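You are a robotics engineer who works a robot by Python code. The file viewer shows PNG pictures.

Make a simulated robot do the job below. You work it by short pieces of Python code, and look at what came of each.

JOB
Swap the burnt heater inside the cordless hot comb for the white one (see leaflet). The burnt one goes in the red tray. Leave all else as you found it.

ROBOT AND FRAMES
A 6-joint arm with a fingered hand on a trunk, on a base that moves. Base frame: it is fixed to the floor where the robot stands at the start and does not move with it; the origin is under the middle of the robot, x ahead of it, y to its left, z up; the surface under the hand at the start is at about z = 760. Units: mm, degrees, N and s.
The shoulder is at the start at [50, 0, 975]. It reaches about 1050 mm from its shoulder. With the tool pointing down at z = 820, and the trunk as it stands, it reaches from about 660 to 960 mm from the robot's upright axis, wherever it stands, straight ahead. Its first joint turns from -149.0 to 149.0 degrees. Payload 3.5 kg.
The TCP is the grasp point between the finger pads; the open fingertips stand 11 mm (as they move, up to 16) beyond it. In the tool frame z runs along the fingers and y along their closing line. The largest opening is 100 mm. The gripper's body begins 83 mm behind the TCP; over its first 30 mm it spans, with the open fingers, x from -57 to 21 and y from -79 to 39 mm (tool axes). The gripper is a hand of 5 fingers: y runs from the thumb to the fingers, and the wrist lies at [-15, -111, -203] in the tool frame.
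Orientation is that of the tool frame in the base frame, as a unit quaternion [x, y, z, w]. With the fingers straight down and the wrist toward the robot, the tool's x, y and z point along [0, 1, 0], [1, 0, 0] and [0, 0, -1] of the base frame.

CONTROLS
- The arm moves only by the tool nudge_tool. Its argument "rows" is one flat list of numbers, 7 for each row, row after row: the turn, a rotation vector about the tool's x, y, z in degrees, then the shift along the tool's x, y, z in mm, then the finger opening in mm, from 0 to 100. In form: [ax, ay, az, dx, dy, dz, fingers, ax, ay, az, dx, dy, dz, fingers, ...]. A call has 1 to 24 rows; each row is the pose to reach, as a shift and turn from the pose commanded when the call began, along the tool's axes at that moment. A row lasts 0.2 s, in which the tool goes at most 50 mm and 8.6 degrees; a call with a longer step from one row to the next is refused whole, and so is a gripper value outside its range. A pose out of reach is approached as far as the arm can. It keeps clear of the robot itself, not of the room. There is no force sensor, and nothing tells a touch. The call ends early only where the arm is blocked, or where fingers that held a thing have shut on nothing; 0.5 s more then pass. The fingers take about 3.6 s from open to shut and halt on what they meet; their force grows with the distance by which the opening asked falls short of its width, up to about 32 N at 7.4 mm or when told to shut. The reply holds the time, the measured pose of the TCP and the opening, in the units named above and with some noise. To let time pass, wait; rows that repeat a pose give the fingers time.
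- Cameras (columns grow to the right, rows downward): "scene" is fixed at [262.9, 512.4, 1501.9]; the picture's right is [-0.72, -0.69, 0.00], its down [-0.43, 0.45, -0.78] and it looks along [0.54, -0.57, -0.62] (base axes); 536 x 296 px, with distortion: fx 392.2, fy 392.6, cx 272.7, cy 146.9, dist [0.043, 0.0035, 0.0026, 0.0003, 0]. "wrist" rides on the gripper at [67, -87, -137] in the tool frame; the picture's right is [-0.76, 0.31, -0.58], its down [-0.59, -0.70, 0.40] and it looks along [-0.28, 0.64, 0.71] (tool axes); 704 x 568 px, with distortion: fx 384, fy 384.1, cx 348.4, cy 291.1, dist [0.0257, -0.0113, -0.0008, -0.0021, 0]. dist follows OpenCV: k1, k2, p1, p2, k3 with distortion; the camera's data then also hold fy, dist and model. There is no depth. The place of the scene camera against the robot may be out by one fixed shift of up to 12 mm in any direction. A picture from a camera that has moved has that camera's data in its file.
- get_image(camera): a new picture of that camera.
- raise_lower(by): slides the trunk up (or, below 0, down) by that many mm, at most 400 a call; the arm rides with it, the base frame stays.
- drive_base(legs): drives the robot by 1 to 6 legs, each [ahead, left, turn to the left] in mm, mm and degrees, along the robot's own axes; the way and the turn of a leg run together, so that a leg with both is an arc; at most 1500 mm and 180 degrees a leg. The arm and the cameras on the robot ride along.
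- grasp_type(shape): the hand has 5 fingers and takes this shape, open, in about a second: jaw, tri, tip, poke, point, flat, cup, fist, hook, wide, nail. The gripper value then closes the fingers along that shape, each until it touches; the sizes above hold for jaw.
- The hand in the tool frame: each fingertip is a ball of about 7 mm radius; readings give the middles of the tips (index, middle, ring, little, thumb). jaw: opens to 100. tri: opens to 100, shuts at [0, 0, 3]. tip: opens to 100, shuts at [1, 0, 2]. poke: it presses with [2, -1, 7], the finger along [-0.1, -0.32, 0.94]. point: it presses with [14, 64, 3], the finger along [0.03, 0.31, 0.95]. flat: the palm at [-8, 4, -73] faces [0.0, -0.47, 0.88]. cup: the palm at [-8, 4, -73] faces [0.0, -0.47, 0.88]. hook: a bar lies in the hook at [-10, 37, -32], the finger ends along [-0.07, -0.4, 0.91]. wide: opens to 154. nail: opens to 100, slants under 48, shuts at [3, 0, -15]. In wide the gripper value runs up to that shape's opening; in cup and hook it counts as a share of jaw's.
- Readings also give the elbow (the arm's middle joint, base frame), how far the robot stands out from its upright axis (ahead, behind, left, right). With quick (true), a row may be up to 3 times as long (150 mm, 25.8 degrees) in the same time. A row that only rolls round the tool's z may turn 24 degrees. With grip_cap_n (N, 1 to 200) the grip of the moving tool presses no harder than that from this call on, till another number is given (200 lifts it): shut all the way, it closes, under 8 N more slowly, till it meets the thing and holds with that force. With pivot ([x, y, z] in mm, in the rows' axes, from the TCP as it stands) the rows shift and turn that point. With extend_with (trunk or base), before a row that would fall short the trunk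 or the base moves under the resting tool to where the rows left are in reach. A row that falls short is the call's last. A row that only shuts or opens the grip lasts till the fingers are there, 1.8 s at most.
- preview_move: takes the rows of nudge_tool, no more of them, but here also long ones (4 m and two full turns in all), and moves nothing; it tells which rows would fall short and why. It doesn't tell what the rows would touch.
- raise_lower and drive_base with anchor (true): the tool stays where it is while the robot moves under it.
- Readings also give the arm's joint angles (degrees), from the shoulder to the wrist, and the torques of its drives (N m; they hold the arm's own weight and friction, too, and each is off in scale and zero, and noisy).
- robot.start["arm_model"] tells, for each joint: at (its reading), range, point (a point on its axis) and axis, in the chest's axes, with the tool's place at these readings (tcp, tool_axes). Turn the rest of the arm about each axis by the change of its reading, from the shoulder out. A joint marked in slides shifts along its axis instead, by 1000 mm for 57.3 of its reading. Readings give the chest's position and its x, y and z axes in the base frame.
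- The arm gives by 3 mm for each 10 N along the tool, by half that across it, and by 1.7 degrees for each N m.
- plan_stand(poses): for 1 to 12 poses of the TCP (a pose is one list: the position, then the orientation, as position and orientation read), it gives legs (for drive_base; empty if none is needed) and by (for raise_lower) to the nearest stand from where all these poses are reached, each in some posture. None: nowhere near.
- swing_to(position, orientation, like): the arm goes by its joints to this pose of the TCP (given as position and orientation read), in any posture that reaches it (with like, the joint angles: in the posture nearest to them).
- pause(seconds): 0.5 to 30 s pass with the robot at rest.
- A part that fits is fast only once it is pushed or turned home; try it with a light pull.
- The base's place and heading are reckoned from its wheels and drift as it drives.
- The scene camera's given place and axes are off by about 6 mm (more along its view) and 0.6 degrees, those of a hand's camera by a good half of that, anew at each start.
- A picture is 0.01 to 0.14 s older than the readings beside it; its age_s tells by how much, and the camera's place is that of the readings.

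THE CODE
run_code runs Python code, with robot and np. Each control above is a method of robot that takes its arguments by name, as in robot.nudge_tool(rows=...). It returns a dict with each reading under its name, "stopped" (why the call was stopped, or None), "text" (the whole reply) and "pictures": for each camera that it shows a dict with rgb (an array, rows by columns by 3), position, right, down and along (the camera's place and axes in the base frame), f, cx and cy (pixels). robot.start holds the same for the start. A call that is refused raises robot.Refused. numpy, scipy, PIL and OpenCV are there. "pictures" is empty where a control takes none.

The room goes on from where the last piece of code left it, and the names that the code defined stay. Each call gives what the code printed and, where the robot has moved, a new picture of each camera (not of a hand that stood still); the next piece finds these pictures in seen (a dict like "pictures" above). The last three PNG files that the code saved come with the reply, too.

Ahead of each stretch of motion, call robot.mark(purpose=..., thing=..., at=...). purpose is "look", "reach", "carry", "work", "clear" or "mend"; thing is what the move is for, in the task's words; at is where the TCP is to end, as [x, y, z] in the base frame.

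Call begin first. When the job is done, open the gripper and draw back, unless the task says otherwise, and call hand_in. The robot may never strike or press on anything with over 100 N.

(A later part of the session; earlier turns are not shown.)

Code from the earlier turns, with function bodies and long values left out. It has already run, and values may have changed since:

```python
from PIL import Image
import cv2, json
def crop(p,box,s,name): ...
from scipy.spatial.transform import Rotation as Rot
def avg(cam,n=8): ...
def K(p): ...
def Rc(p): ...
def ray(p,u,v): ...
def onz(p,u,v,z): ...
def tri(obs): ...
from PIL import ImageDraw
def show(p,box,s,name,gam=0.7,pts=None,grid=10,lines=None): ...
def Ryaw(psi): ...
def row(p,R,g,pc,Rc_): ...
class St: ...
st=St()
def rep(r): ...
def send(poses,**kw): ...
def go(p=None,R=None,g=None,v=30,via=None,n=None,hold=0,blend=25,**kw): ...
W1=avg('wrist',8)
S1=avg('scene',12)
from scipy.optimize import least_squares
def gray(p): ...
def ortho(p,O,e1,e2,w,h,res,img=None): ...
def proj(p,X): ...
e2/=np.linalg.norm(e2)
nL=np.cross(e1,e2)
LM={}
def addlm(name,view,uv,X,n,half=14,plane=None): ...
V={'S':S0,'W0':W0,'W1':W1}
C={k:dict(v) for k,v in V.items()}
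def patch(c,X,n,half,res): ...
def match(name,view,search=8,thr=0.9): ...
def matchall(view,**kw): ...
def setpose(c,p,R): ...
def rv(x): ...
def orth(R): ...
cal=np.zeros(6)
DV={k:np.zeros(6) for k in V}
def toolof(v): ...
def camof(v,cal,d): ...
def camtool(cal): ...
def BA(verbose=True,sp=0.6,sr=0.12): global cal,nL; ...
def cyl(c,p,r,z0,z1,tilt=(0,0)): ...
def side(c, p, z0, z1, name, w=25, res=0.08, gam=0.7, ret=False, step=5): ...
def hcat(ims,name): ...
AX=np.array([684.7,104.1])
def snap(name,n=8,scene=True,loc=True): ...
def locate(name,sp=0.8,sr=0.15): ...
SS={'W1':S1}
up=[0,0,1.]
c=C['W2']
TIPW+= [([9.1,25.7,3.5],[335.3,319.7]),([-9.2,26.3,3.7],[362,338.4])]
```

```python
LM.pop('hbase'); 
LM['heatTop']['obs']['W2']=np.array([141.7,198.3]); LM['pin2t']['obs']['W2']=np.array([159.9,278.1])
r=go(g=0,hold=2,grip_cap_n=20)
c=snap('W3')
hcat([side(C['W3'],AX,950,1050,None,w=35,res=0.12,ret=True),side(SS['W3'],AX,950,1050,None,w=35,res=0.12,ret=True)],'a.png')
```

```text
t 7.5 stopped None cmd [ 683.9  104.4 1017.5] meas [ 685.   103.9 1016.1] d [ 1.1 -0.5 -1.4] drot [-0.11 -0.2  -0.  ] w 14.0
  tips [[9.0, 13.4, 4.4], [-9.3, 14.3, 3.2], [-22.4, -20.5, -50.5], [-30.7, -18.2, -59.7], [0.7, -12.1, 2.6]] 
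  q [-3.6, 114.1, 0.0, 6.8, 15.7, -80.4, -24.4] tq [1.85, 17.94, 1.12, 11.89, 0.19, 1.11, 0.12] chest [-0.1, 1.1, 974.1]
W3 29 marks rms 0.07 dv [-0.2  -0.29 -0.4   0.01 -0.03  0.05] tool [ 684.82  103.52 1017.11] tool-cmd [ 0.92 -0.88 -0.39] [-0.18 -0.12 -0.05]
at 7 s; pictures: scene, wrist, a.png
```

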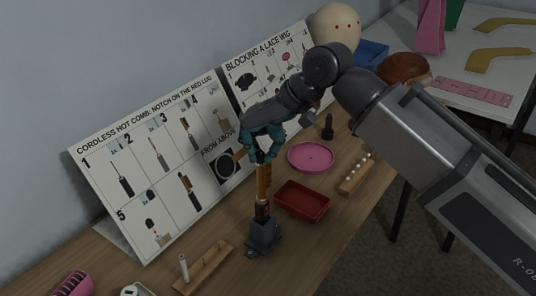

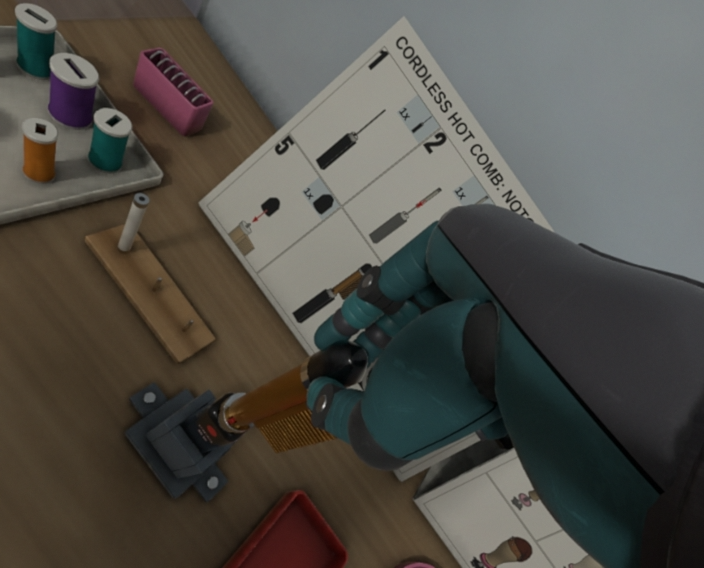

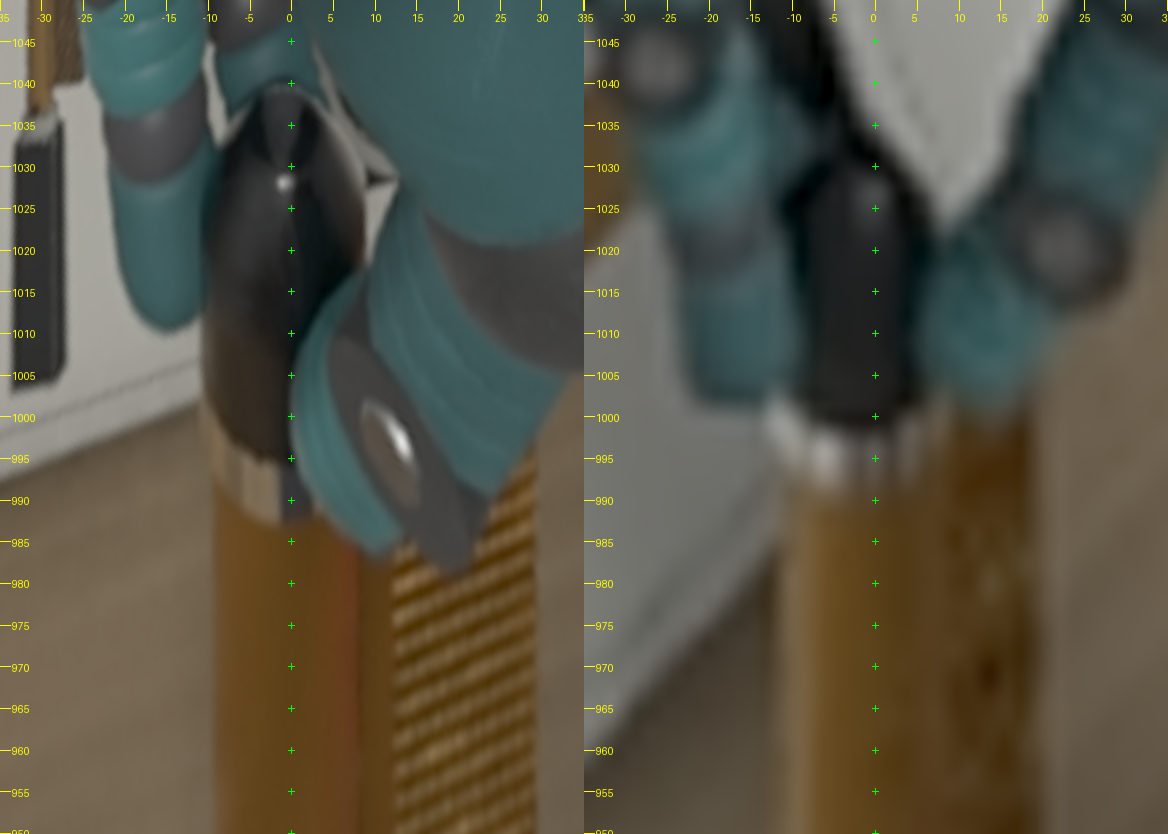

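```python
hcat([side(x,AX,780,1040,None,w=30,res=0.2,ret=True,step=10) for x in (C['W2'],C['W3'],SS['W2'],SS['W3'])],'a.png')
d=np.abs(C['W3']['rgbf']-C['W2']['rgbf'])*5
show(dict(rgbf=d),(110,300,400,510),4,'b.png',gam=1)
d=np.abs(SS['W3']['rgbf']-SS['W2']['rgbf'])*5
show(dict(rgbf=d),(230,140,300,265),7,'c.png',gam=1)
```

```text
at 7 s; pictures: a.png, b.png, c.png
```

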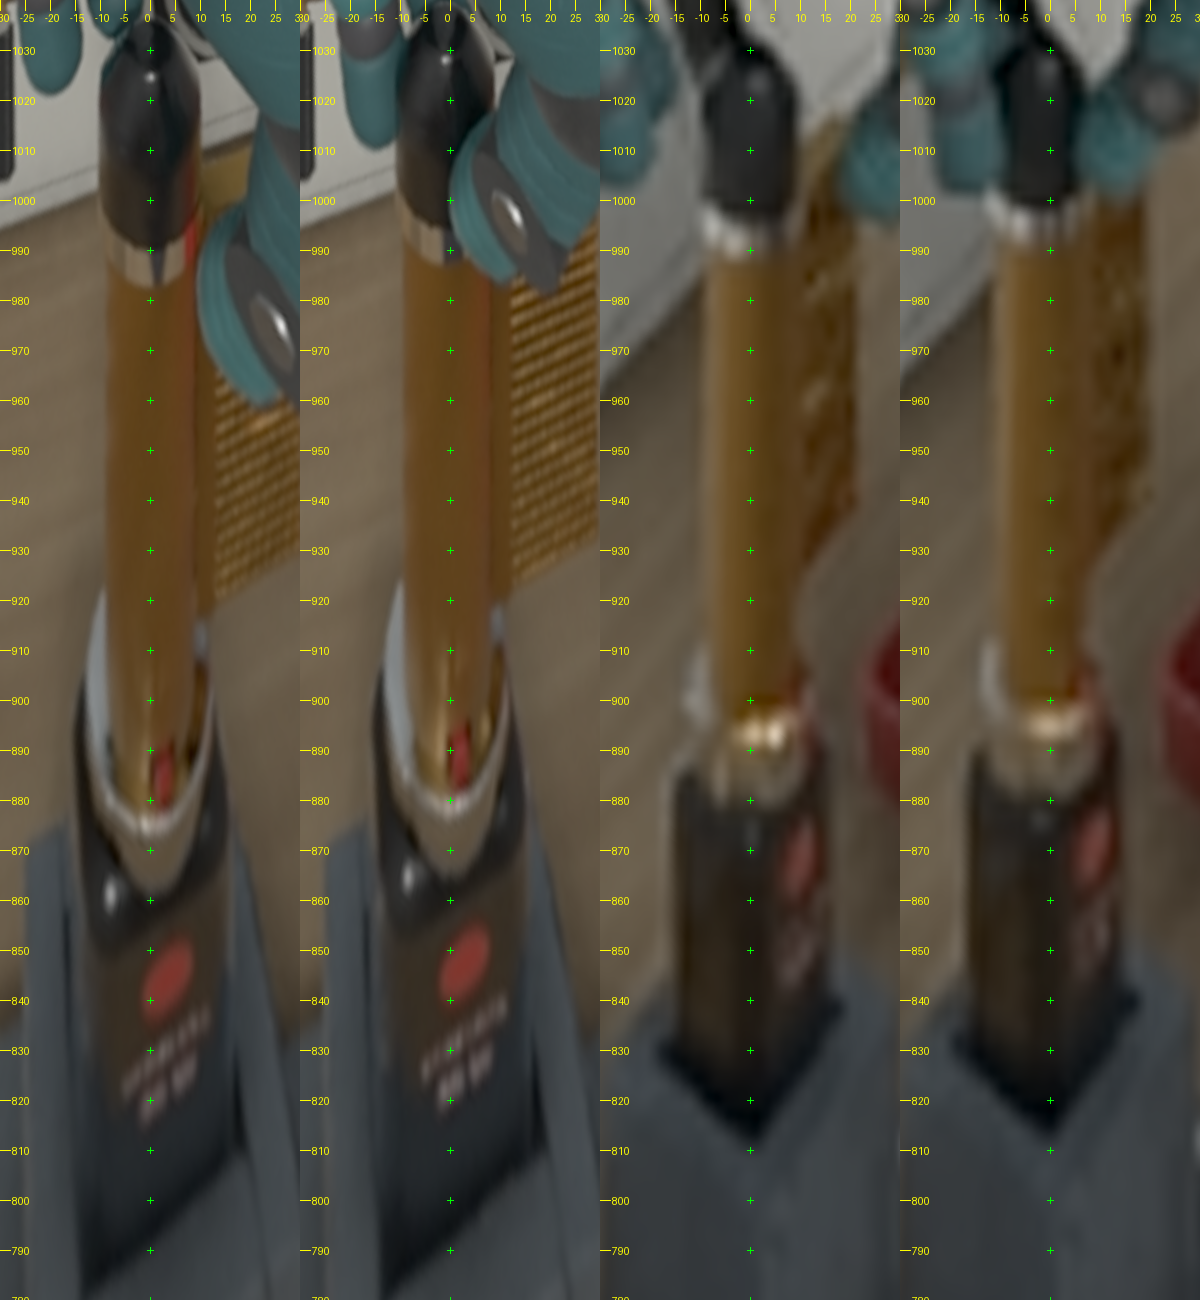

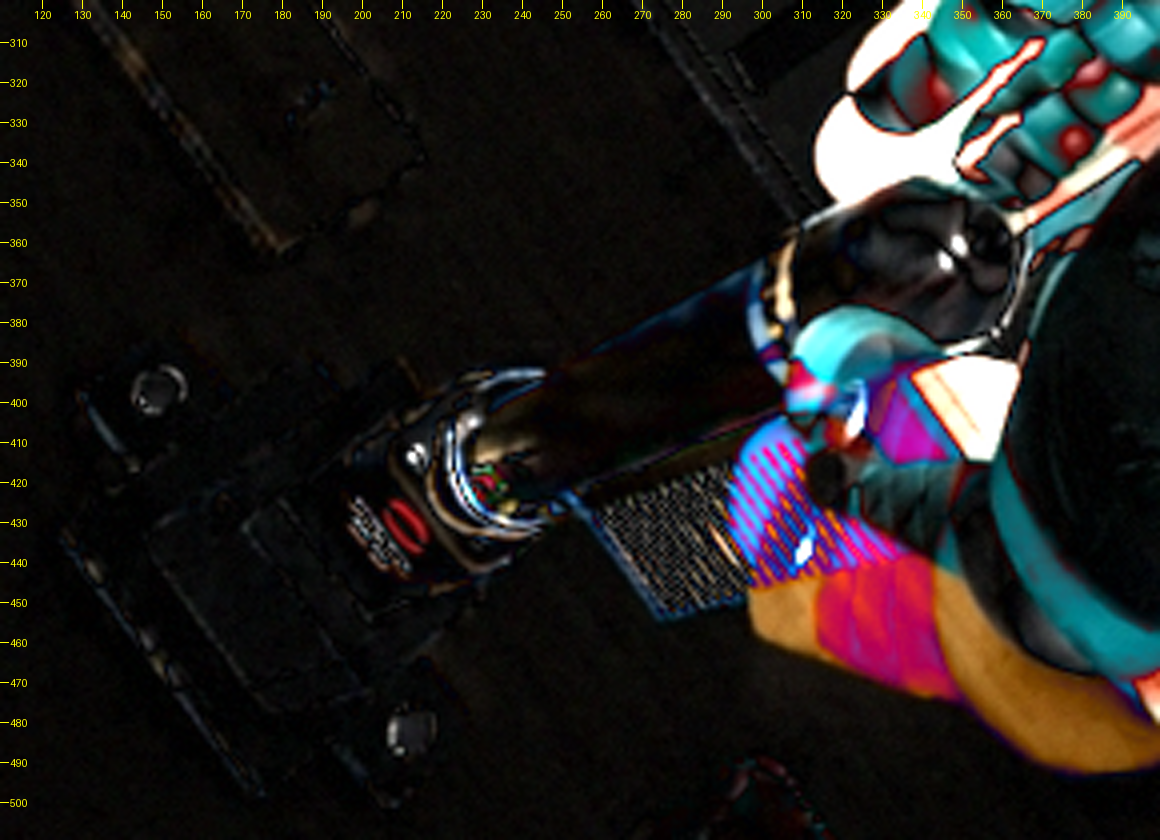

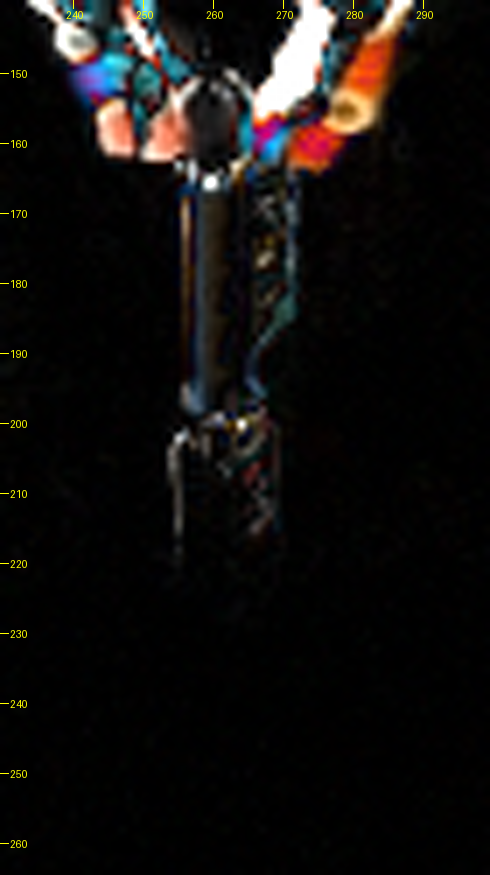

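```python
robot.mark(purpose='work',thing='pull the cap off the hot comb',at=[681.3,103.7,1045])
r=send([([681.3,103.7,1017.5+dz],st.R,0) for dz in (0,1.5,3,4.5,6,7)])
c=snap('W4')
hcat([side(x,AX,780,1050,None,w=30,res=0.2,ret=True,step=10) for x in (C['W2'],C['W4'],SS['W2'],SS['W4'])],'a.png')
```

```text
t 9.1 stopped None cmd [ 681.3  103.7 1024.5] meas [ 680.2  103.7 1021.6] d [-1.1  0.  -2.9] drot [-0.11 -0.2  -0.  ] w 11.8
  tips [[8.8, 13.7, 3.4], [-8.2, 14.1, 3.0], [-21.9, -18.1, -55.2], [-31.8, -17.8, -63.3], [-0.1, -11.5, 3.5]] 
  q [-3.6, 114.7, 0.0, 6.7, 15.7, -80.9, -24.3] tq [1.7, 20.55, 1.13, 13.1, 0.22, 1.24, 0.12] chest [0.1, 1.1, 974.1]
W4 29 marks rms 0.07 dv [ 0.11 -1.02  1.03  0.06 -0.06 -0.09] tool [ 681.5   103.27 1022.3 ] tool-cmd [ 0.2  -0.43 -2.2 ] [-0.19 -0.11 -0.04]
at 9 s; pictures: scene, wrist, a.png
```

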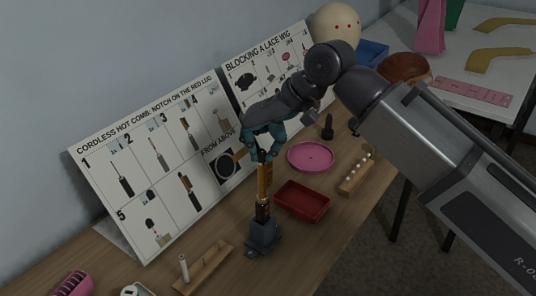

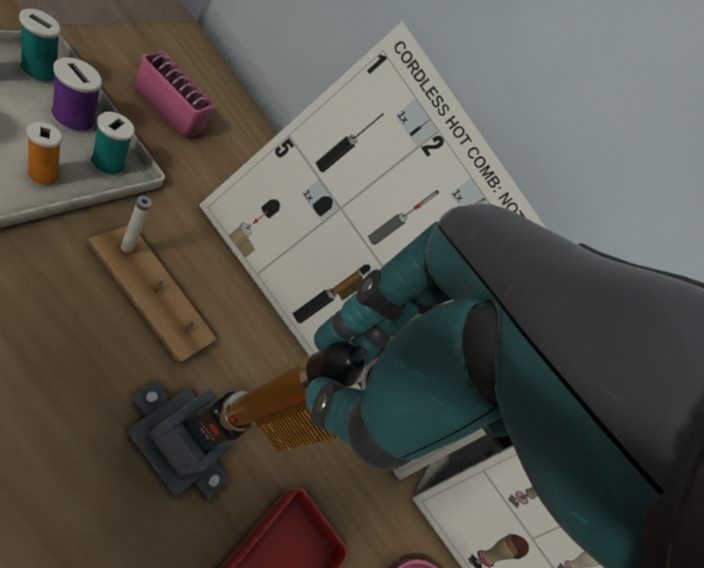

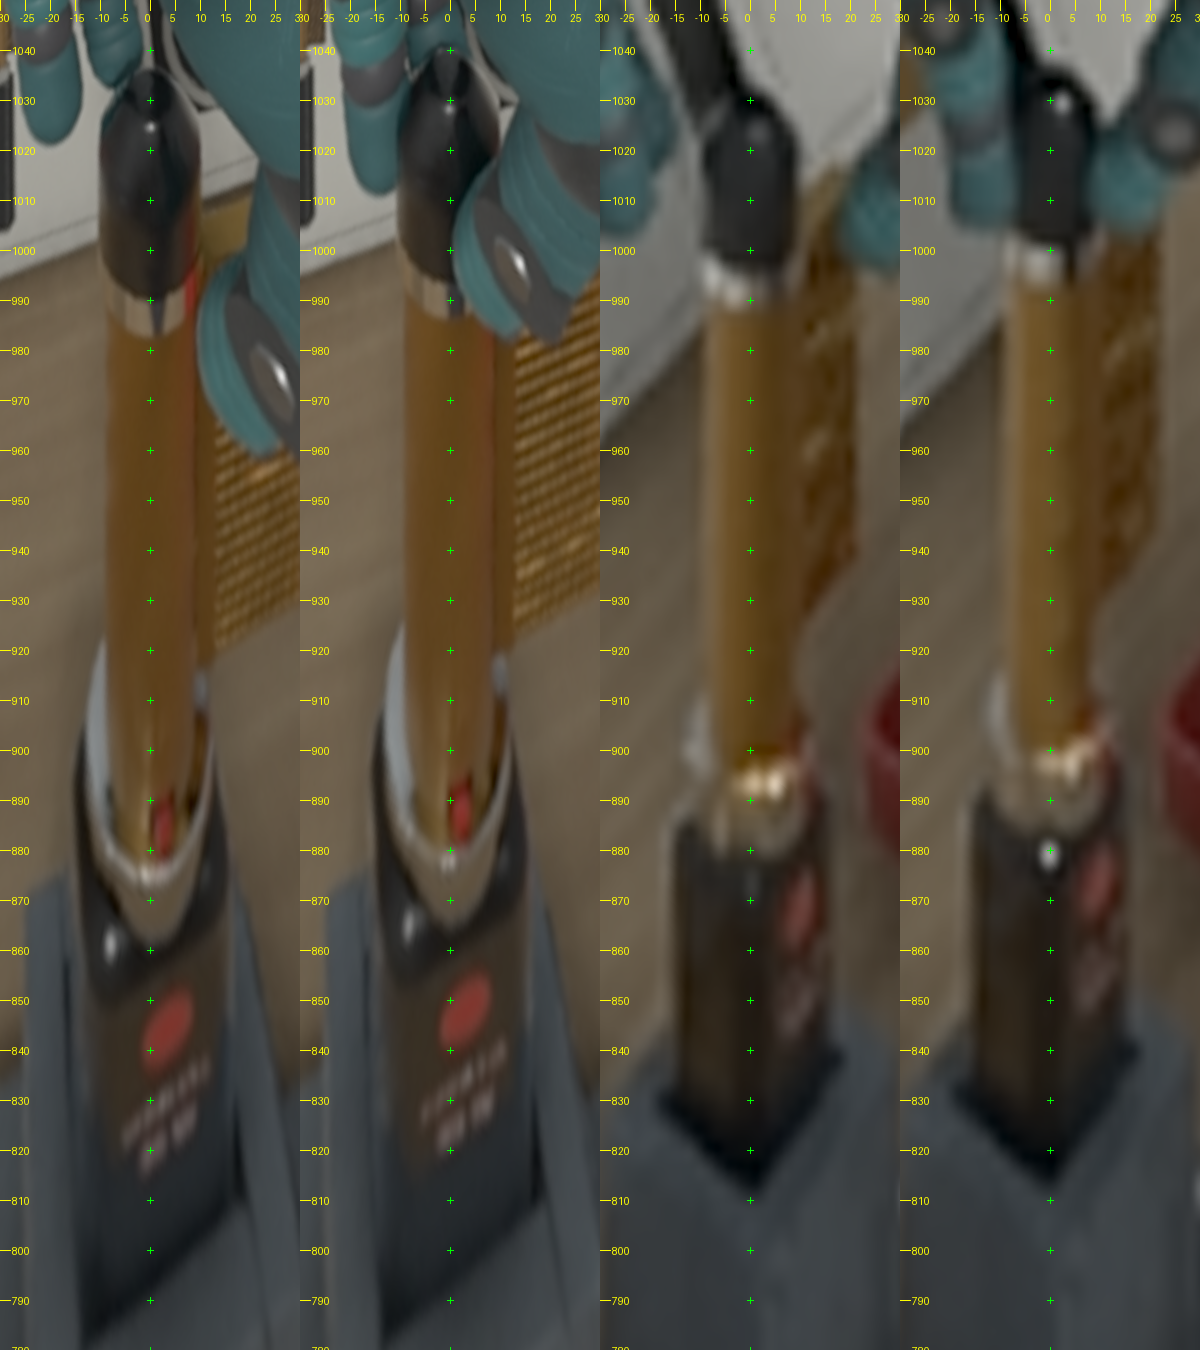

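```python
PIV=np.array([-0.25,3.4,0])
def capose(yaw,z,ax=(684.7,105.0),piv=None):
    R=Ryaw(yaw); return np.array([ax[0],ax[1],z])-R@(PIV if piv is None else piv),R
for seq in (range(30,271,10),range(30,-211,-10)):
    rows=[]; seq=list(seq)[1:]
    for y in seq: rows+=row(*capose(y,1018),0,st.p,st.R)
    print(seq); print(robot.preview_move(rows=[float(x) for x in rows])['text'])
e1=np.cross(e2,nL); e1/=np.linalg.norm(e1)
ims=[]
for k,w,h in (('L12',50,90),('L7',40,70)):
    X=LM[k]['X']; a=np.mean([ortho(C[v],X-w/2*e1-(h-15)*e2,e1,e2,w,h,0.09,img=C[v]['rgbf'].astype(np.float32)) for v in('W1','W2','W3','W4')],0)
    a=a+1.2*(a-cv2.GaussianBlur(a,(0,0),14))
    ims.append(Image.fromarray(np.clip(a*1.5,0,255).astype(np.uint8)))
hcat(ims,'a.png')
```

```text
[40, 50, 60, 70, 80, 90, 100, 110, 120, 130, 140, 150, 160, 170, 180, 190, 200, 210, 220, 230, 240, 250, 260, 270]
would fall short: row 4, 5, 6, 7, 8, 9, 10, 11, 12, 13, 14, 15, 16, 17, 18, 19, 20, 21, 22, 23, 24 (row 4: the arm would meet the robot's body; short by 1.0 mm and 4.0 degrees; the last pose is in reach with the trunk moved by 50.0 mm; with extend_with the robot looks for a place from which the rows are in reach)
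fingertips at the last pose, as now bent (base frame): [[693.0, 94.0, 1013.0], [677.0, 94.0, 1014.0], [663.0, 127.0, 1072.0], [653.0, 125.0, 1080.0], [685.0, 120.0, 1014.0]]
[20, 10, 0, -10, -20, -30, -40, -50, -60, -70, -80, -90, -100, -110, -120, -130, -140, -150, -160, -170, -180, -190, -200, -210]
would fall short: row 12, 13, 14, 15, 16, 17, 18, 19, 20, 21, 22, 23, 24 (row 12: joint 5 at its end (1 is at the shoulder); short by 1.0 mm and 4.0 degrees; no clear posture reaches the last pose from here; it does with the tool turned by [8.0, -29.0, 0.0] degrees about the base axes; with extend_with the robot looks for a place from which the rows are in reach)
fingertips at the last pose, as now bent (base frame): [[671.0, 103.0, 1013.0], [679.0, 116.0, 1014.0], [715.0, 112.0, 1072.0], [718.0, 122.0, 1080.0], [698.0, 97.0, 1014.0]]
at 9 s; pictures: scene, wrist, a.png
```

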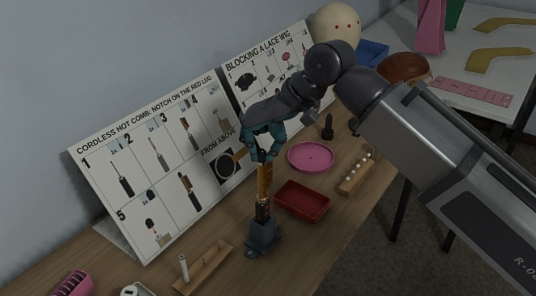

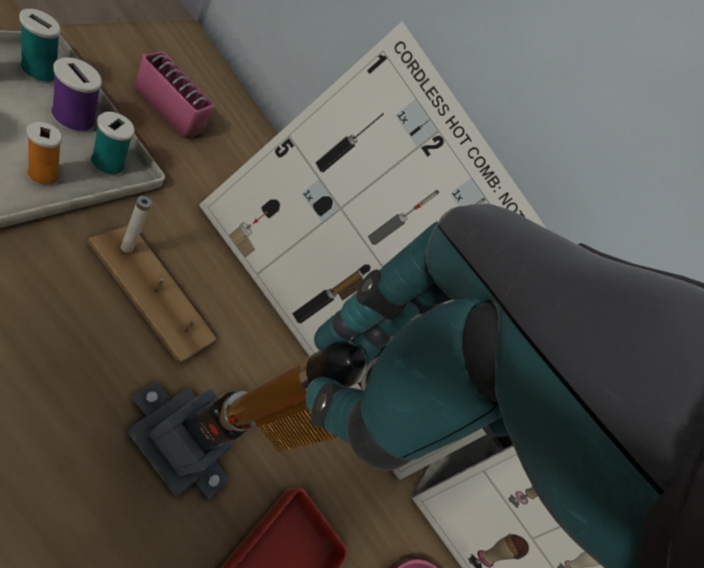

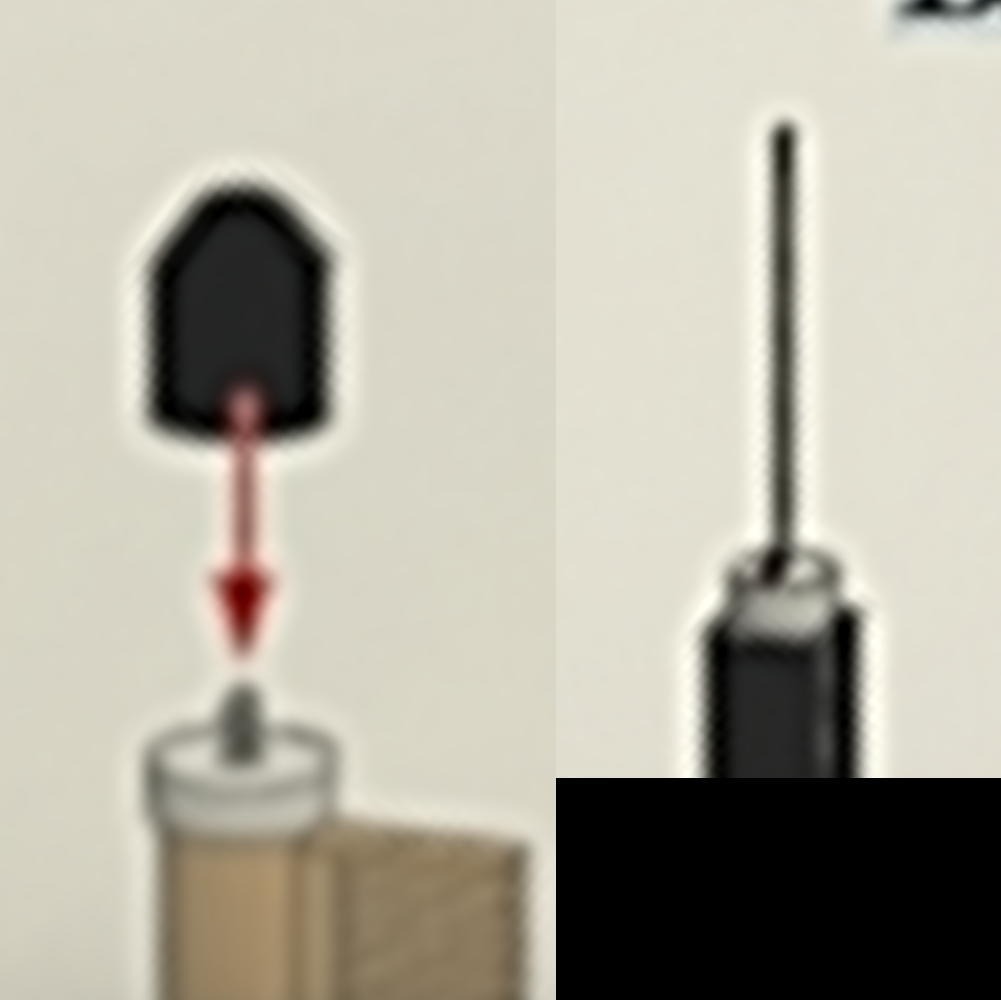

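```python
r=send([([681.5,103.5,1024.5+dz],st.R,0) for dz in (2,4,6)])
c=snap('W5')
hcat([side(x,AX,780,1050,None,w=30,res=0.2,ret=True,step=10) for x in (C['W4'],C['W5'],SS['W4'],SS['W5'])],'a.png')
```

```text
t 9.9 stopped None cmd [ 681.5  103.5 1030.5] meas [ 682.   103.1 1028.7] d [ 0.5 -0.4 -1.8] drot [-0.11 -0.2  -0.  ] w 11.8
  tips [[8.8, 13.7, 3.4], [-8.2, 14.1, 3.0], [-21.9, -18.1, -55.2], [-31.8, -17.8, -63.3], [-0.1, -11.5, 3.5]] 
  q [-3.6, 115.4, 0.0, 7.0, 15.6, -81.5, -24.1] tq [1.44, 19.59, 1.08, 13.22, 0.27, 1.16, 0.19] chest [-0.0, 1.1, 974.1]
W5 29 marks rms 0.08 dv [ 1.47  0.57 -0.16 -0.05  0.01 -0.03] tool [ 681.95  103.85 1029.84] tool-cmd [ 0.45  0.35 -0.66] [-0.2  -0.13 -0.05]
at 10 s; pictures: scene, wrist, a.png
```

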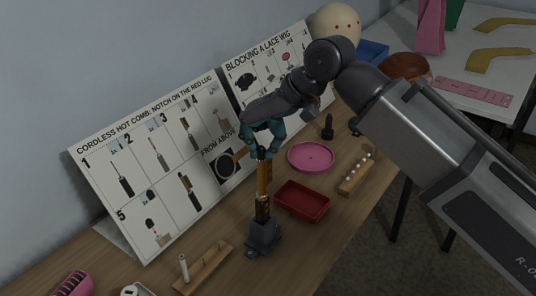

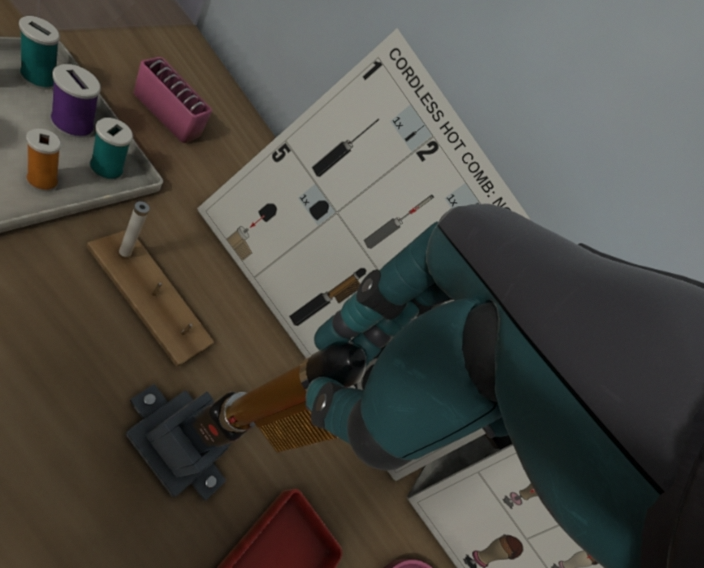

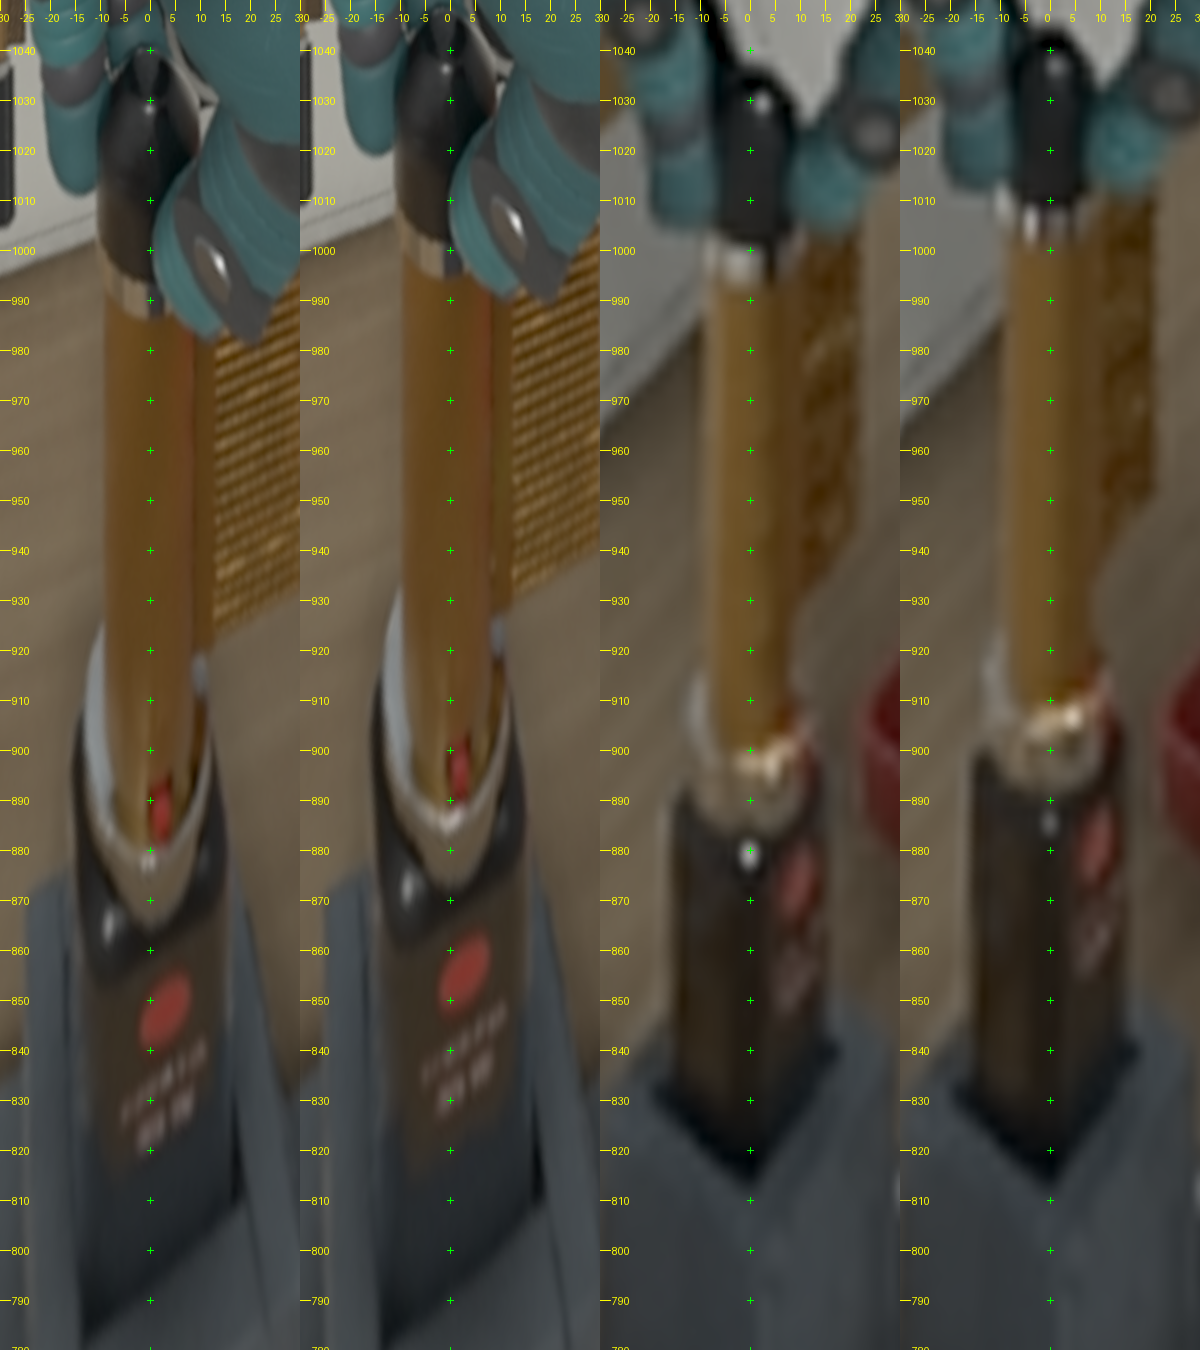

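```python
robot.mark(purpose='work',thing='seat the hot comb and unscrew its cap',at=[683,102,1018])
P=[(*capose(30,z,ax=(684.7,104.8)),0) for z in (1027,1023,1020,1018.3)]+[(*capose(y,1018.3,ax=(684.7,104.8)),0) for y in (34,40,47,54,60)]
r=send(P,grip_cap_n=30)
c=snap('W6')
hcat([side(x,AX,780,1050,None,w=30,res=0.2,ret=True,step=10) for x in (C['W2'],C['W6'],SS['W2'],SS['W6'])],'a.png')
show(C['W5'],(285,320,385,420),7,'t1.png',gam=0.5);show(C['W6'],(285,320,385,420),7,'t2.png',gam=0.5)
hcat([Image.open('t1.png'),Image.open('t2.png')],'b.png')
import os; os.remove('t1.png'); os.remove('t2.png')
```

```text
t 12.2 stopped None cmd [ 682.78  101.98 1018.3 ] meas [ 679.9  100.4 1018.9] d [-2.88 -1.58  0.6 ] drot [-0.06 -0.22  0.2 ] w 5.5
  tips [[8.2, 4.5, 1.4], [-10.5, 17.7, 5.1], [-21.9, -18.1, -55.2], [-31.8, -17.8, -63.3], [-7.7, -9.3, 1.7]] 
  q [0.4, 112.7, 0.0, 9.1, 31.7, -91.9, -53.5] tq [2.02, 18.24, 1.3, 14.26, 0.41, 1.25, 0.1] chest [-0.5, 0.9, 974.1]
W6 14 marks rms 0.26 dv [ 0.31  0.17  0.42  0.07 -0.05 -0.11] tool [ 681.91  100.69 1019.22] tool-cmd [-0.88 -1.29  0.92] [-0.05 -0.21  0.04]
at 12 s; pictures: scene, wrist, a.png, b.png
```

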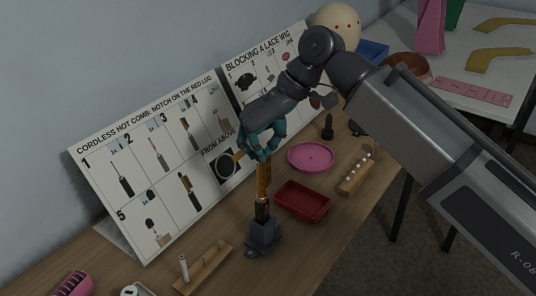

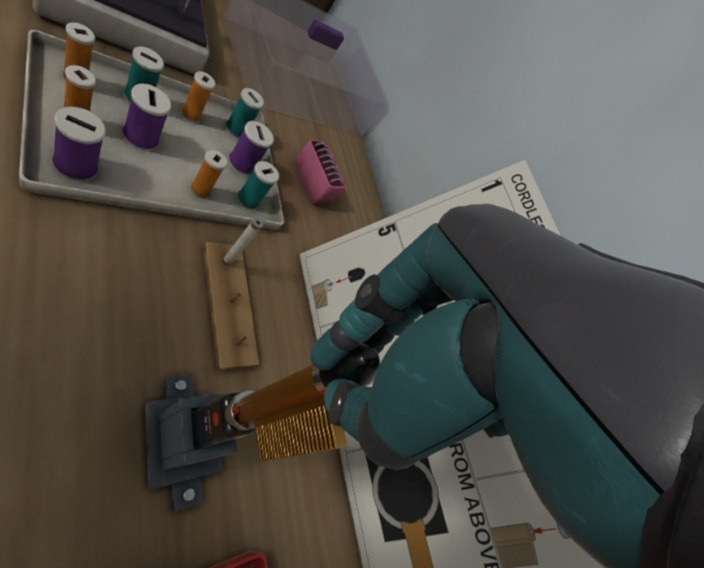

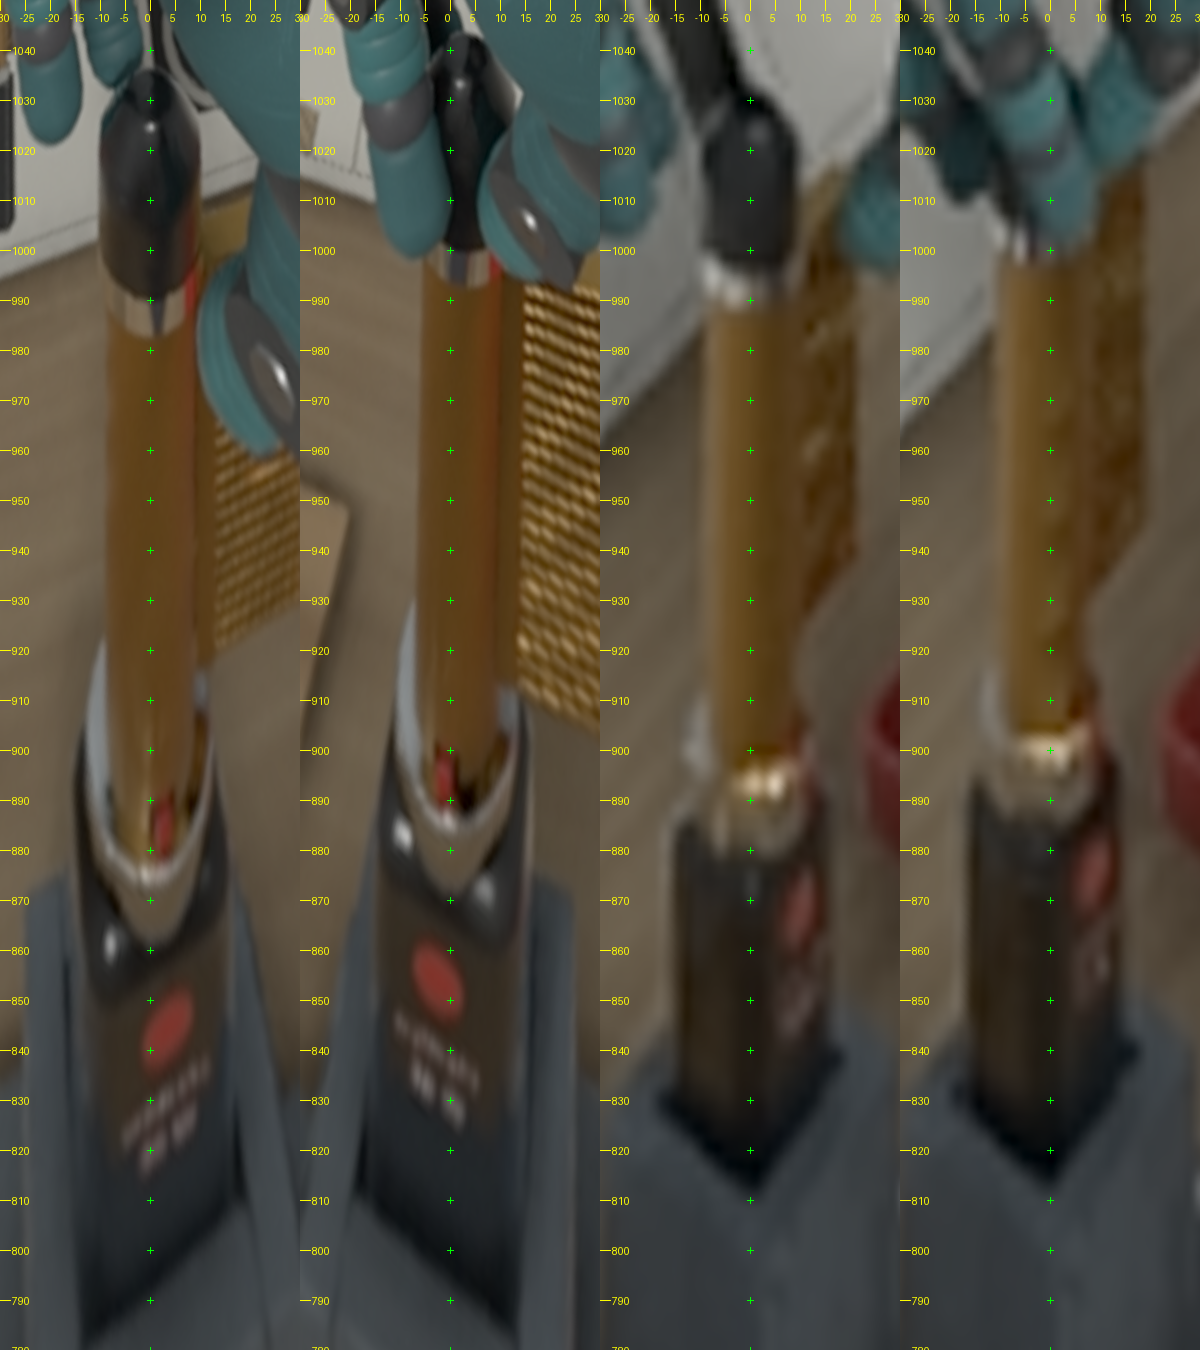

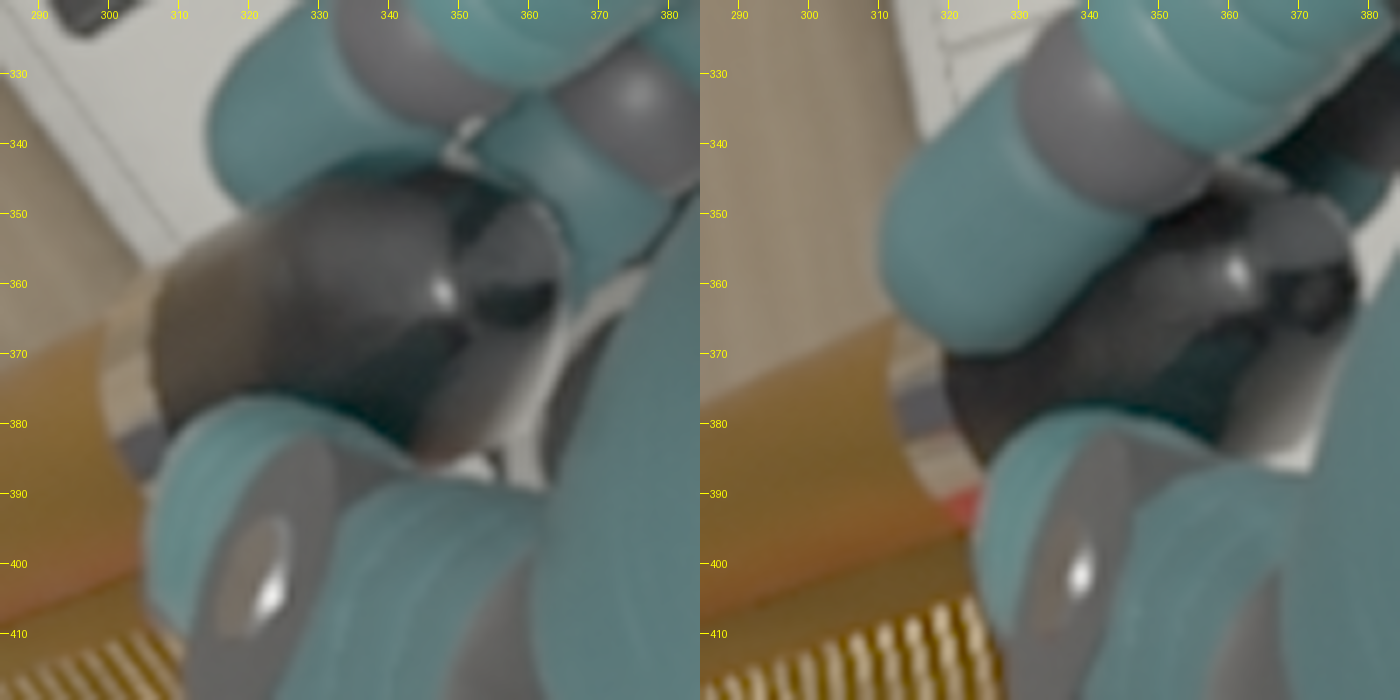

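```python
robot.mark(purpose='work',thing='regrip the cap to unscrew it',at=[681,103,1016])
r=send([([681,102.7,1016.3],st.R,0),([679.8,103.2,1014.3],st.R,0),([679.8,103.2,1014.3],st.R,44)],grip_cap_n=12)
c=snap('W7')
hcat([side(x,AX,780,1050,None,w=30,res=0.2,ret=True,step=10) for x in (C['W2'],C['W7'],SS['W2'],SS['W7'])],'a.png')
```

```text
t 14.5 stopped None cmd [ 679.8  103.2 1014.3] meas [ 680.   102.6 1013.9] d [ 0.2 -0.6 -0.4] drot [-0.11  0.03 -0.02] w 45.7
  tips [[9.4, 29.7, 4.1], [-9.1, 31.1, 4.2], [-23.8, -17.9, -40.8], [-34.0, -14.9, -49.0], [0.4, -30.3, 3.5]] 
  q [0.2, 112.3, 0.0, 8.9, 31.4, -91.6, -53.5] tq [1.88, 18.32, 1.62, 10.98, 0.34, 0.62, 0.06] chest [-0.1, 1.0, 974.1]
W7 13 marks rms 0.19 dv [ 0.4   1.64 -0.45 -0.   -0.08 -0.13] tool [ 680.55  102.51 1013.38] tool-cmd [ 0.75 -0.69 -0.92] [-0.17 -0.11 -0.06]
at 14 s; pictures: scene, wrist, a.png
```

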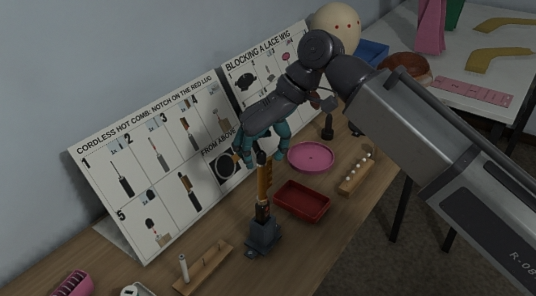

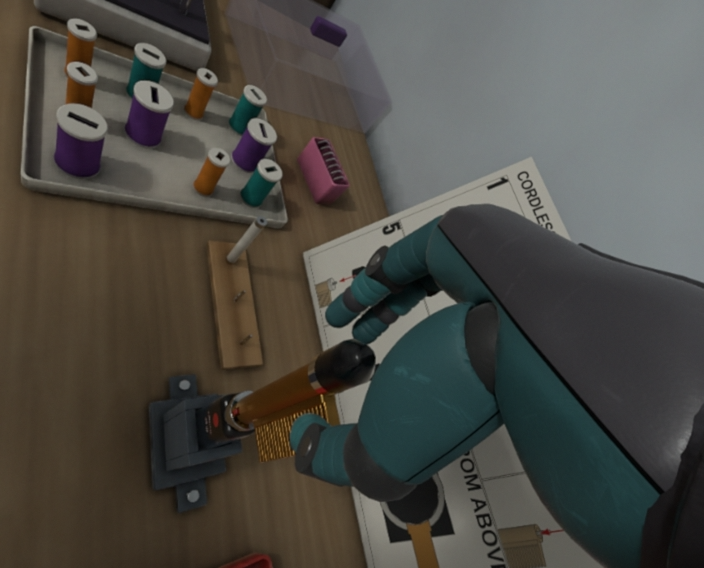

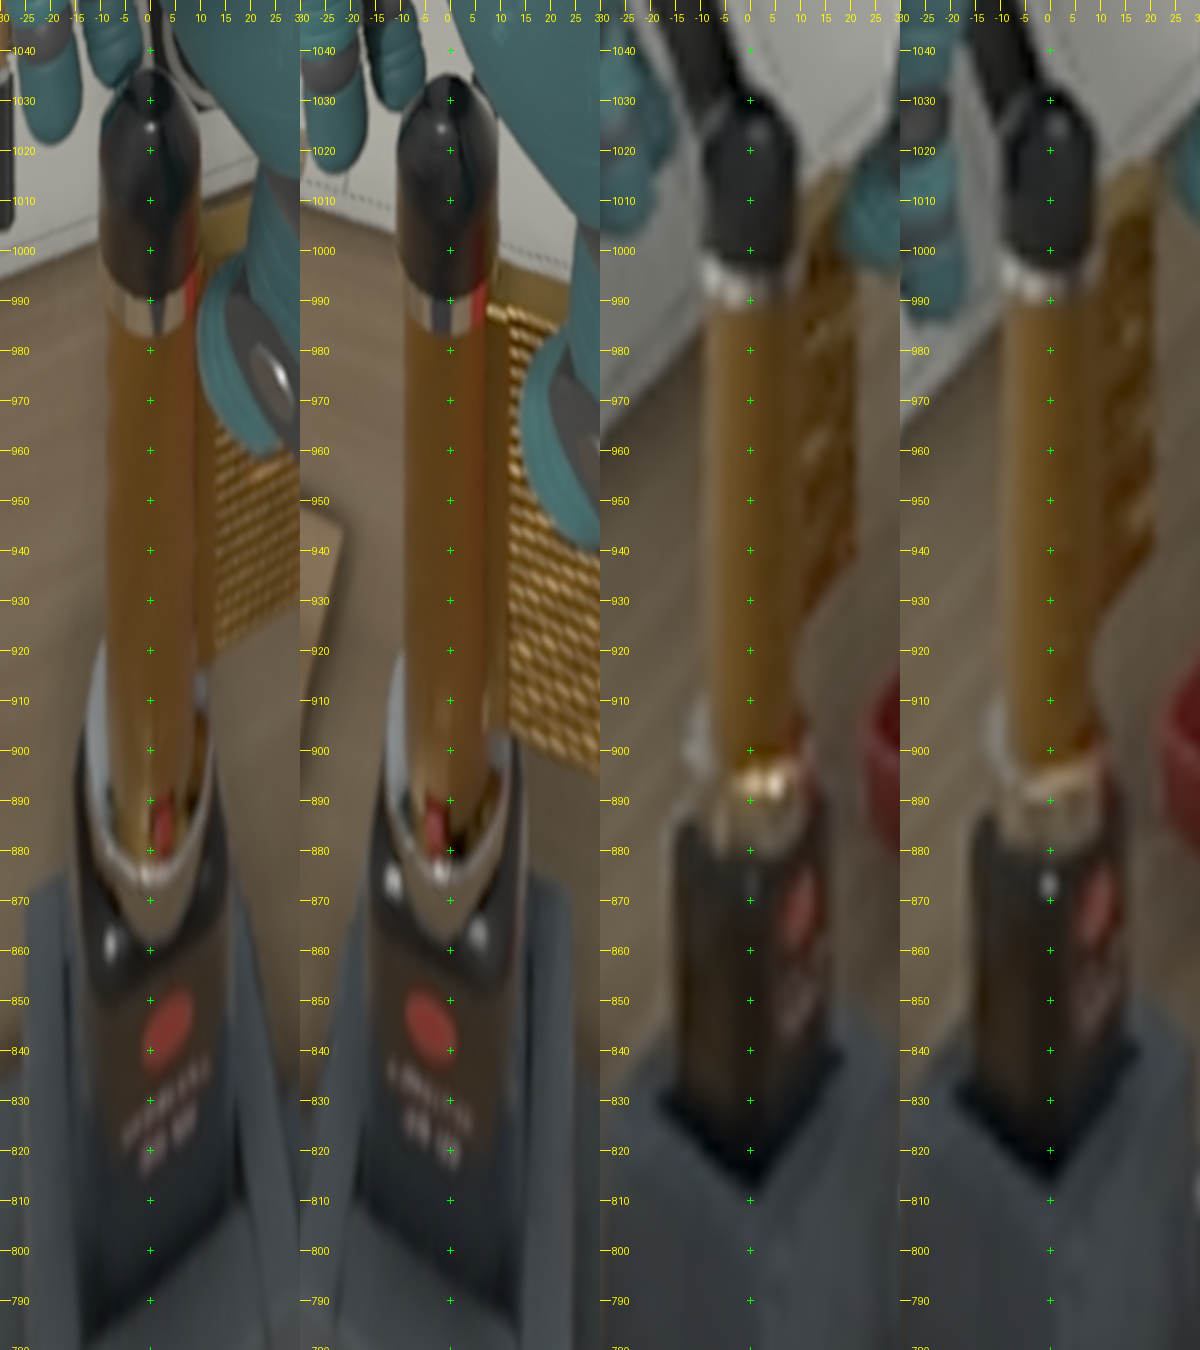

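```python
for k in ['rkA','rkB','rkC','trayA']: LM.pop(k,None)
BA()
for v in C: matchall(v,thr=0.95,search=3)
BA(verbose=False)
for k in LM:
    if k[0]!='L': print(k,LM[k]['X'],list(LM[k]['obs']))
AX=(LM['bL']['X']+LM['bR']['X'])[:2]/2; print(AX)
for s in SS.values(): s.update(camof('S',cal,DV['S']))
hcat([side(x,AX,972,1042,None,w=14,res=0.07,ret=True,step=2,gam=0.5) for x in (C['W2'],C['W7'],SS['W2'],SS['W7'])],'a.png')
d=128+(SS['W7']['rgbf']-SS['W2']['rgbf'])*4
show(dict(rgbf=d),(240,140,285,225),12,'c.png',gam=1)
show(C['W7'],(140,360,300,520),7,'b.png',gam=0.5)
```

```text
S [-5.37  4.19  5.83 -0.01 -0.06  0.08] 37 rms 0.07
W0 [-0.04  0.55  0.12 -0.01 -0.01 -0.05] 22 rms 0.05
W1 [-0.07 -0.19  0.74 -0.04  0.04 -0.  ] 33 rms 0.06
W2 [-0.43 -0.28 -0.59  0.01  0.02  0.11] 27 rms 0.07
W3 [-0.33 -0.26 -0.34 -0.01  0.04  0.1 ] 25 rms 0.03
W4 [-0.22 -1.06  0.71  0.07 -0.05 -0.05] 25 rms 0.03
W5 [ 1.19  0.47 -0.37 -0.04  0.03  0.02] 25 rms 0.02
W6 [ 0.08 -0.25  0.41  0.06 -0.01 -0.07] 11 rms 0.06
W7 [ 0.16  1.09 -0.64  0.   -0.05 -0.07] 11 rms 0.06
cal [-0.85  1.99 -2.53 -0.31 -0.14  0.07]
cal [-1.06  2.36 -2.28 -0.26 -0.13  0.06]
boltL [678.83 151.97 766.61] ['S', 'W1']
boltR [692.21  56.56 766.19] ['W0', 'W1']
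heatTop [719.28 295.68 857.25] ['S', 'W1', 'W2']
pin2t [725.79 246.04 796.23] ['S', 'W1', 'W2']
pin3t [733.49 197.21 793.19] ['S', 'W1', 'W2']
dome [ 685.42  104.15 1020.82] ['S', 'W1']
pink [ 793.14 -202.65  765.55] ['S', 'W0']
bL [678.92 151.85 767.33] ['W2', 'W1', 'W3', 'W4', 'W5', 'W6', 'W7']
bR [691.79  56.84 768.03] ['W2', 'W1', 'W3', 'W4', 'W5', 'W6', 'W7']
sp1 [686.42 391.98 824.77] ['W2', 'W1', 'W3', 'W4', 'W5', 'W6', 'W7']
sp2 [748.19 400.1  825.04] ['W2', 'W1', 'W3', 'W4', 'W5', 'W6', 'W7']
sp3 [739.34 458.85 825.36] ['W2', 'W1', 'W3', 'W4', 'W5', 'W6', 'W7']
sp4 [730.55 517.41 825.36] ['W2', 'W1', 'W3', 'W4', 'W5', 'W6', 'W7']
[685.36 104.34]
at 14 s; pictures: a.png, c.png, b.png
```

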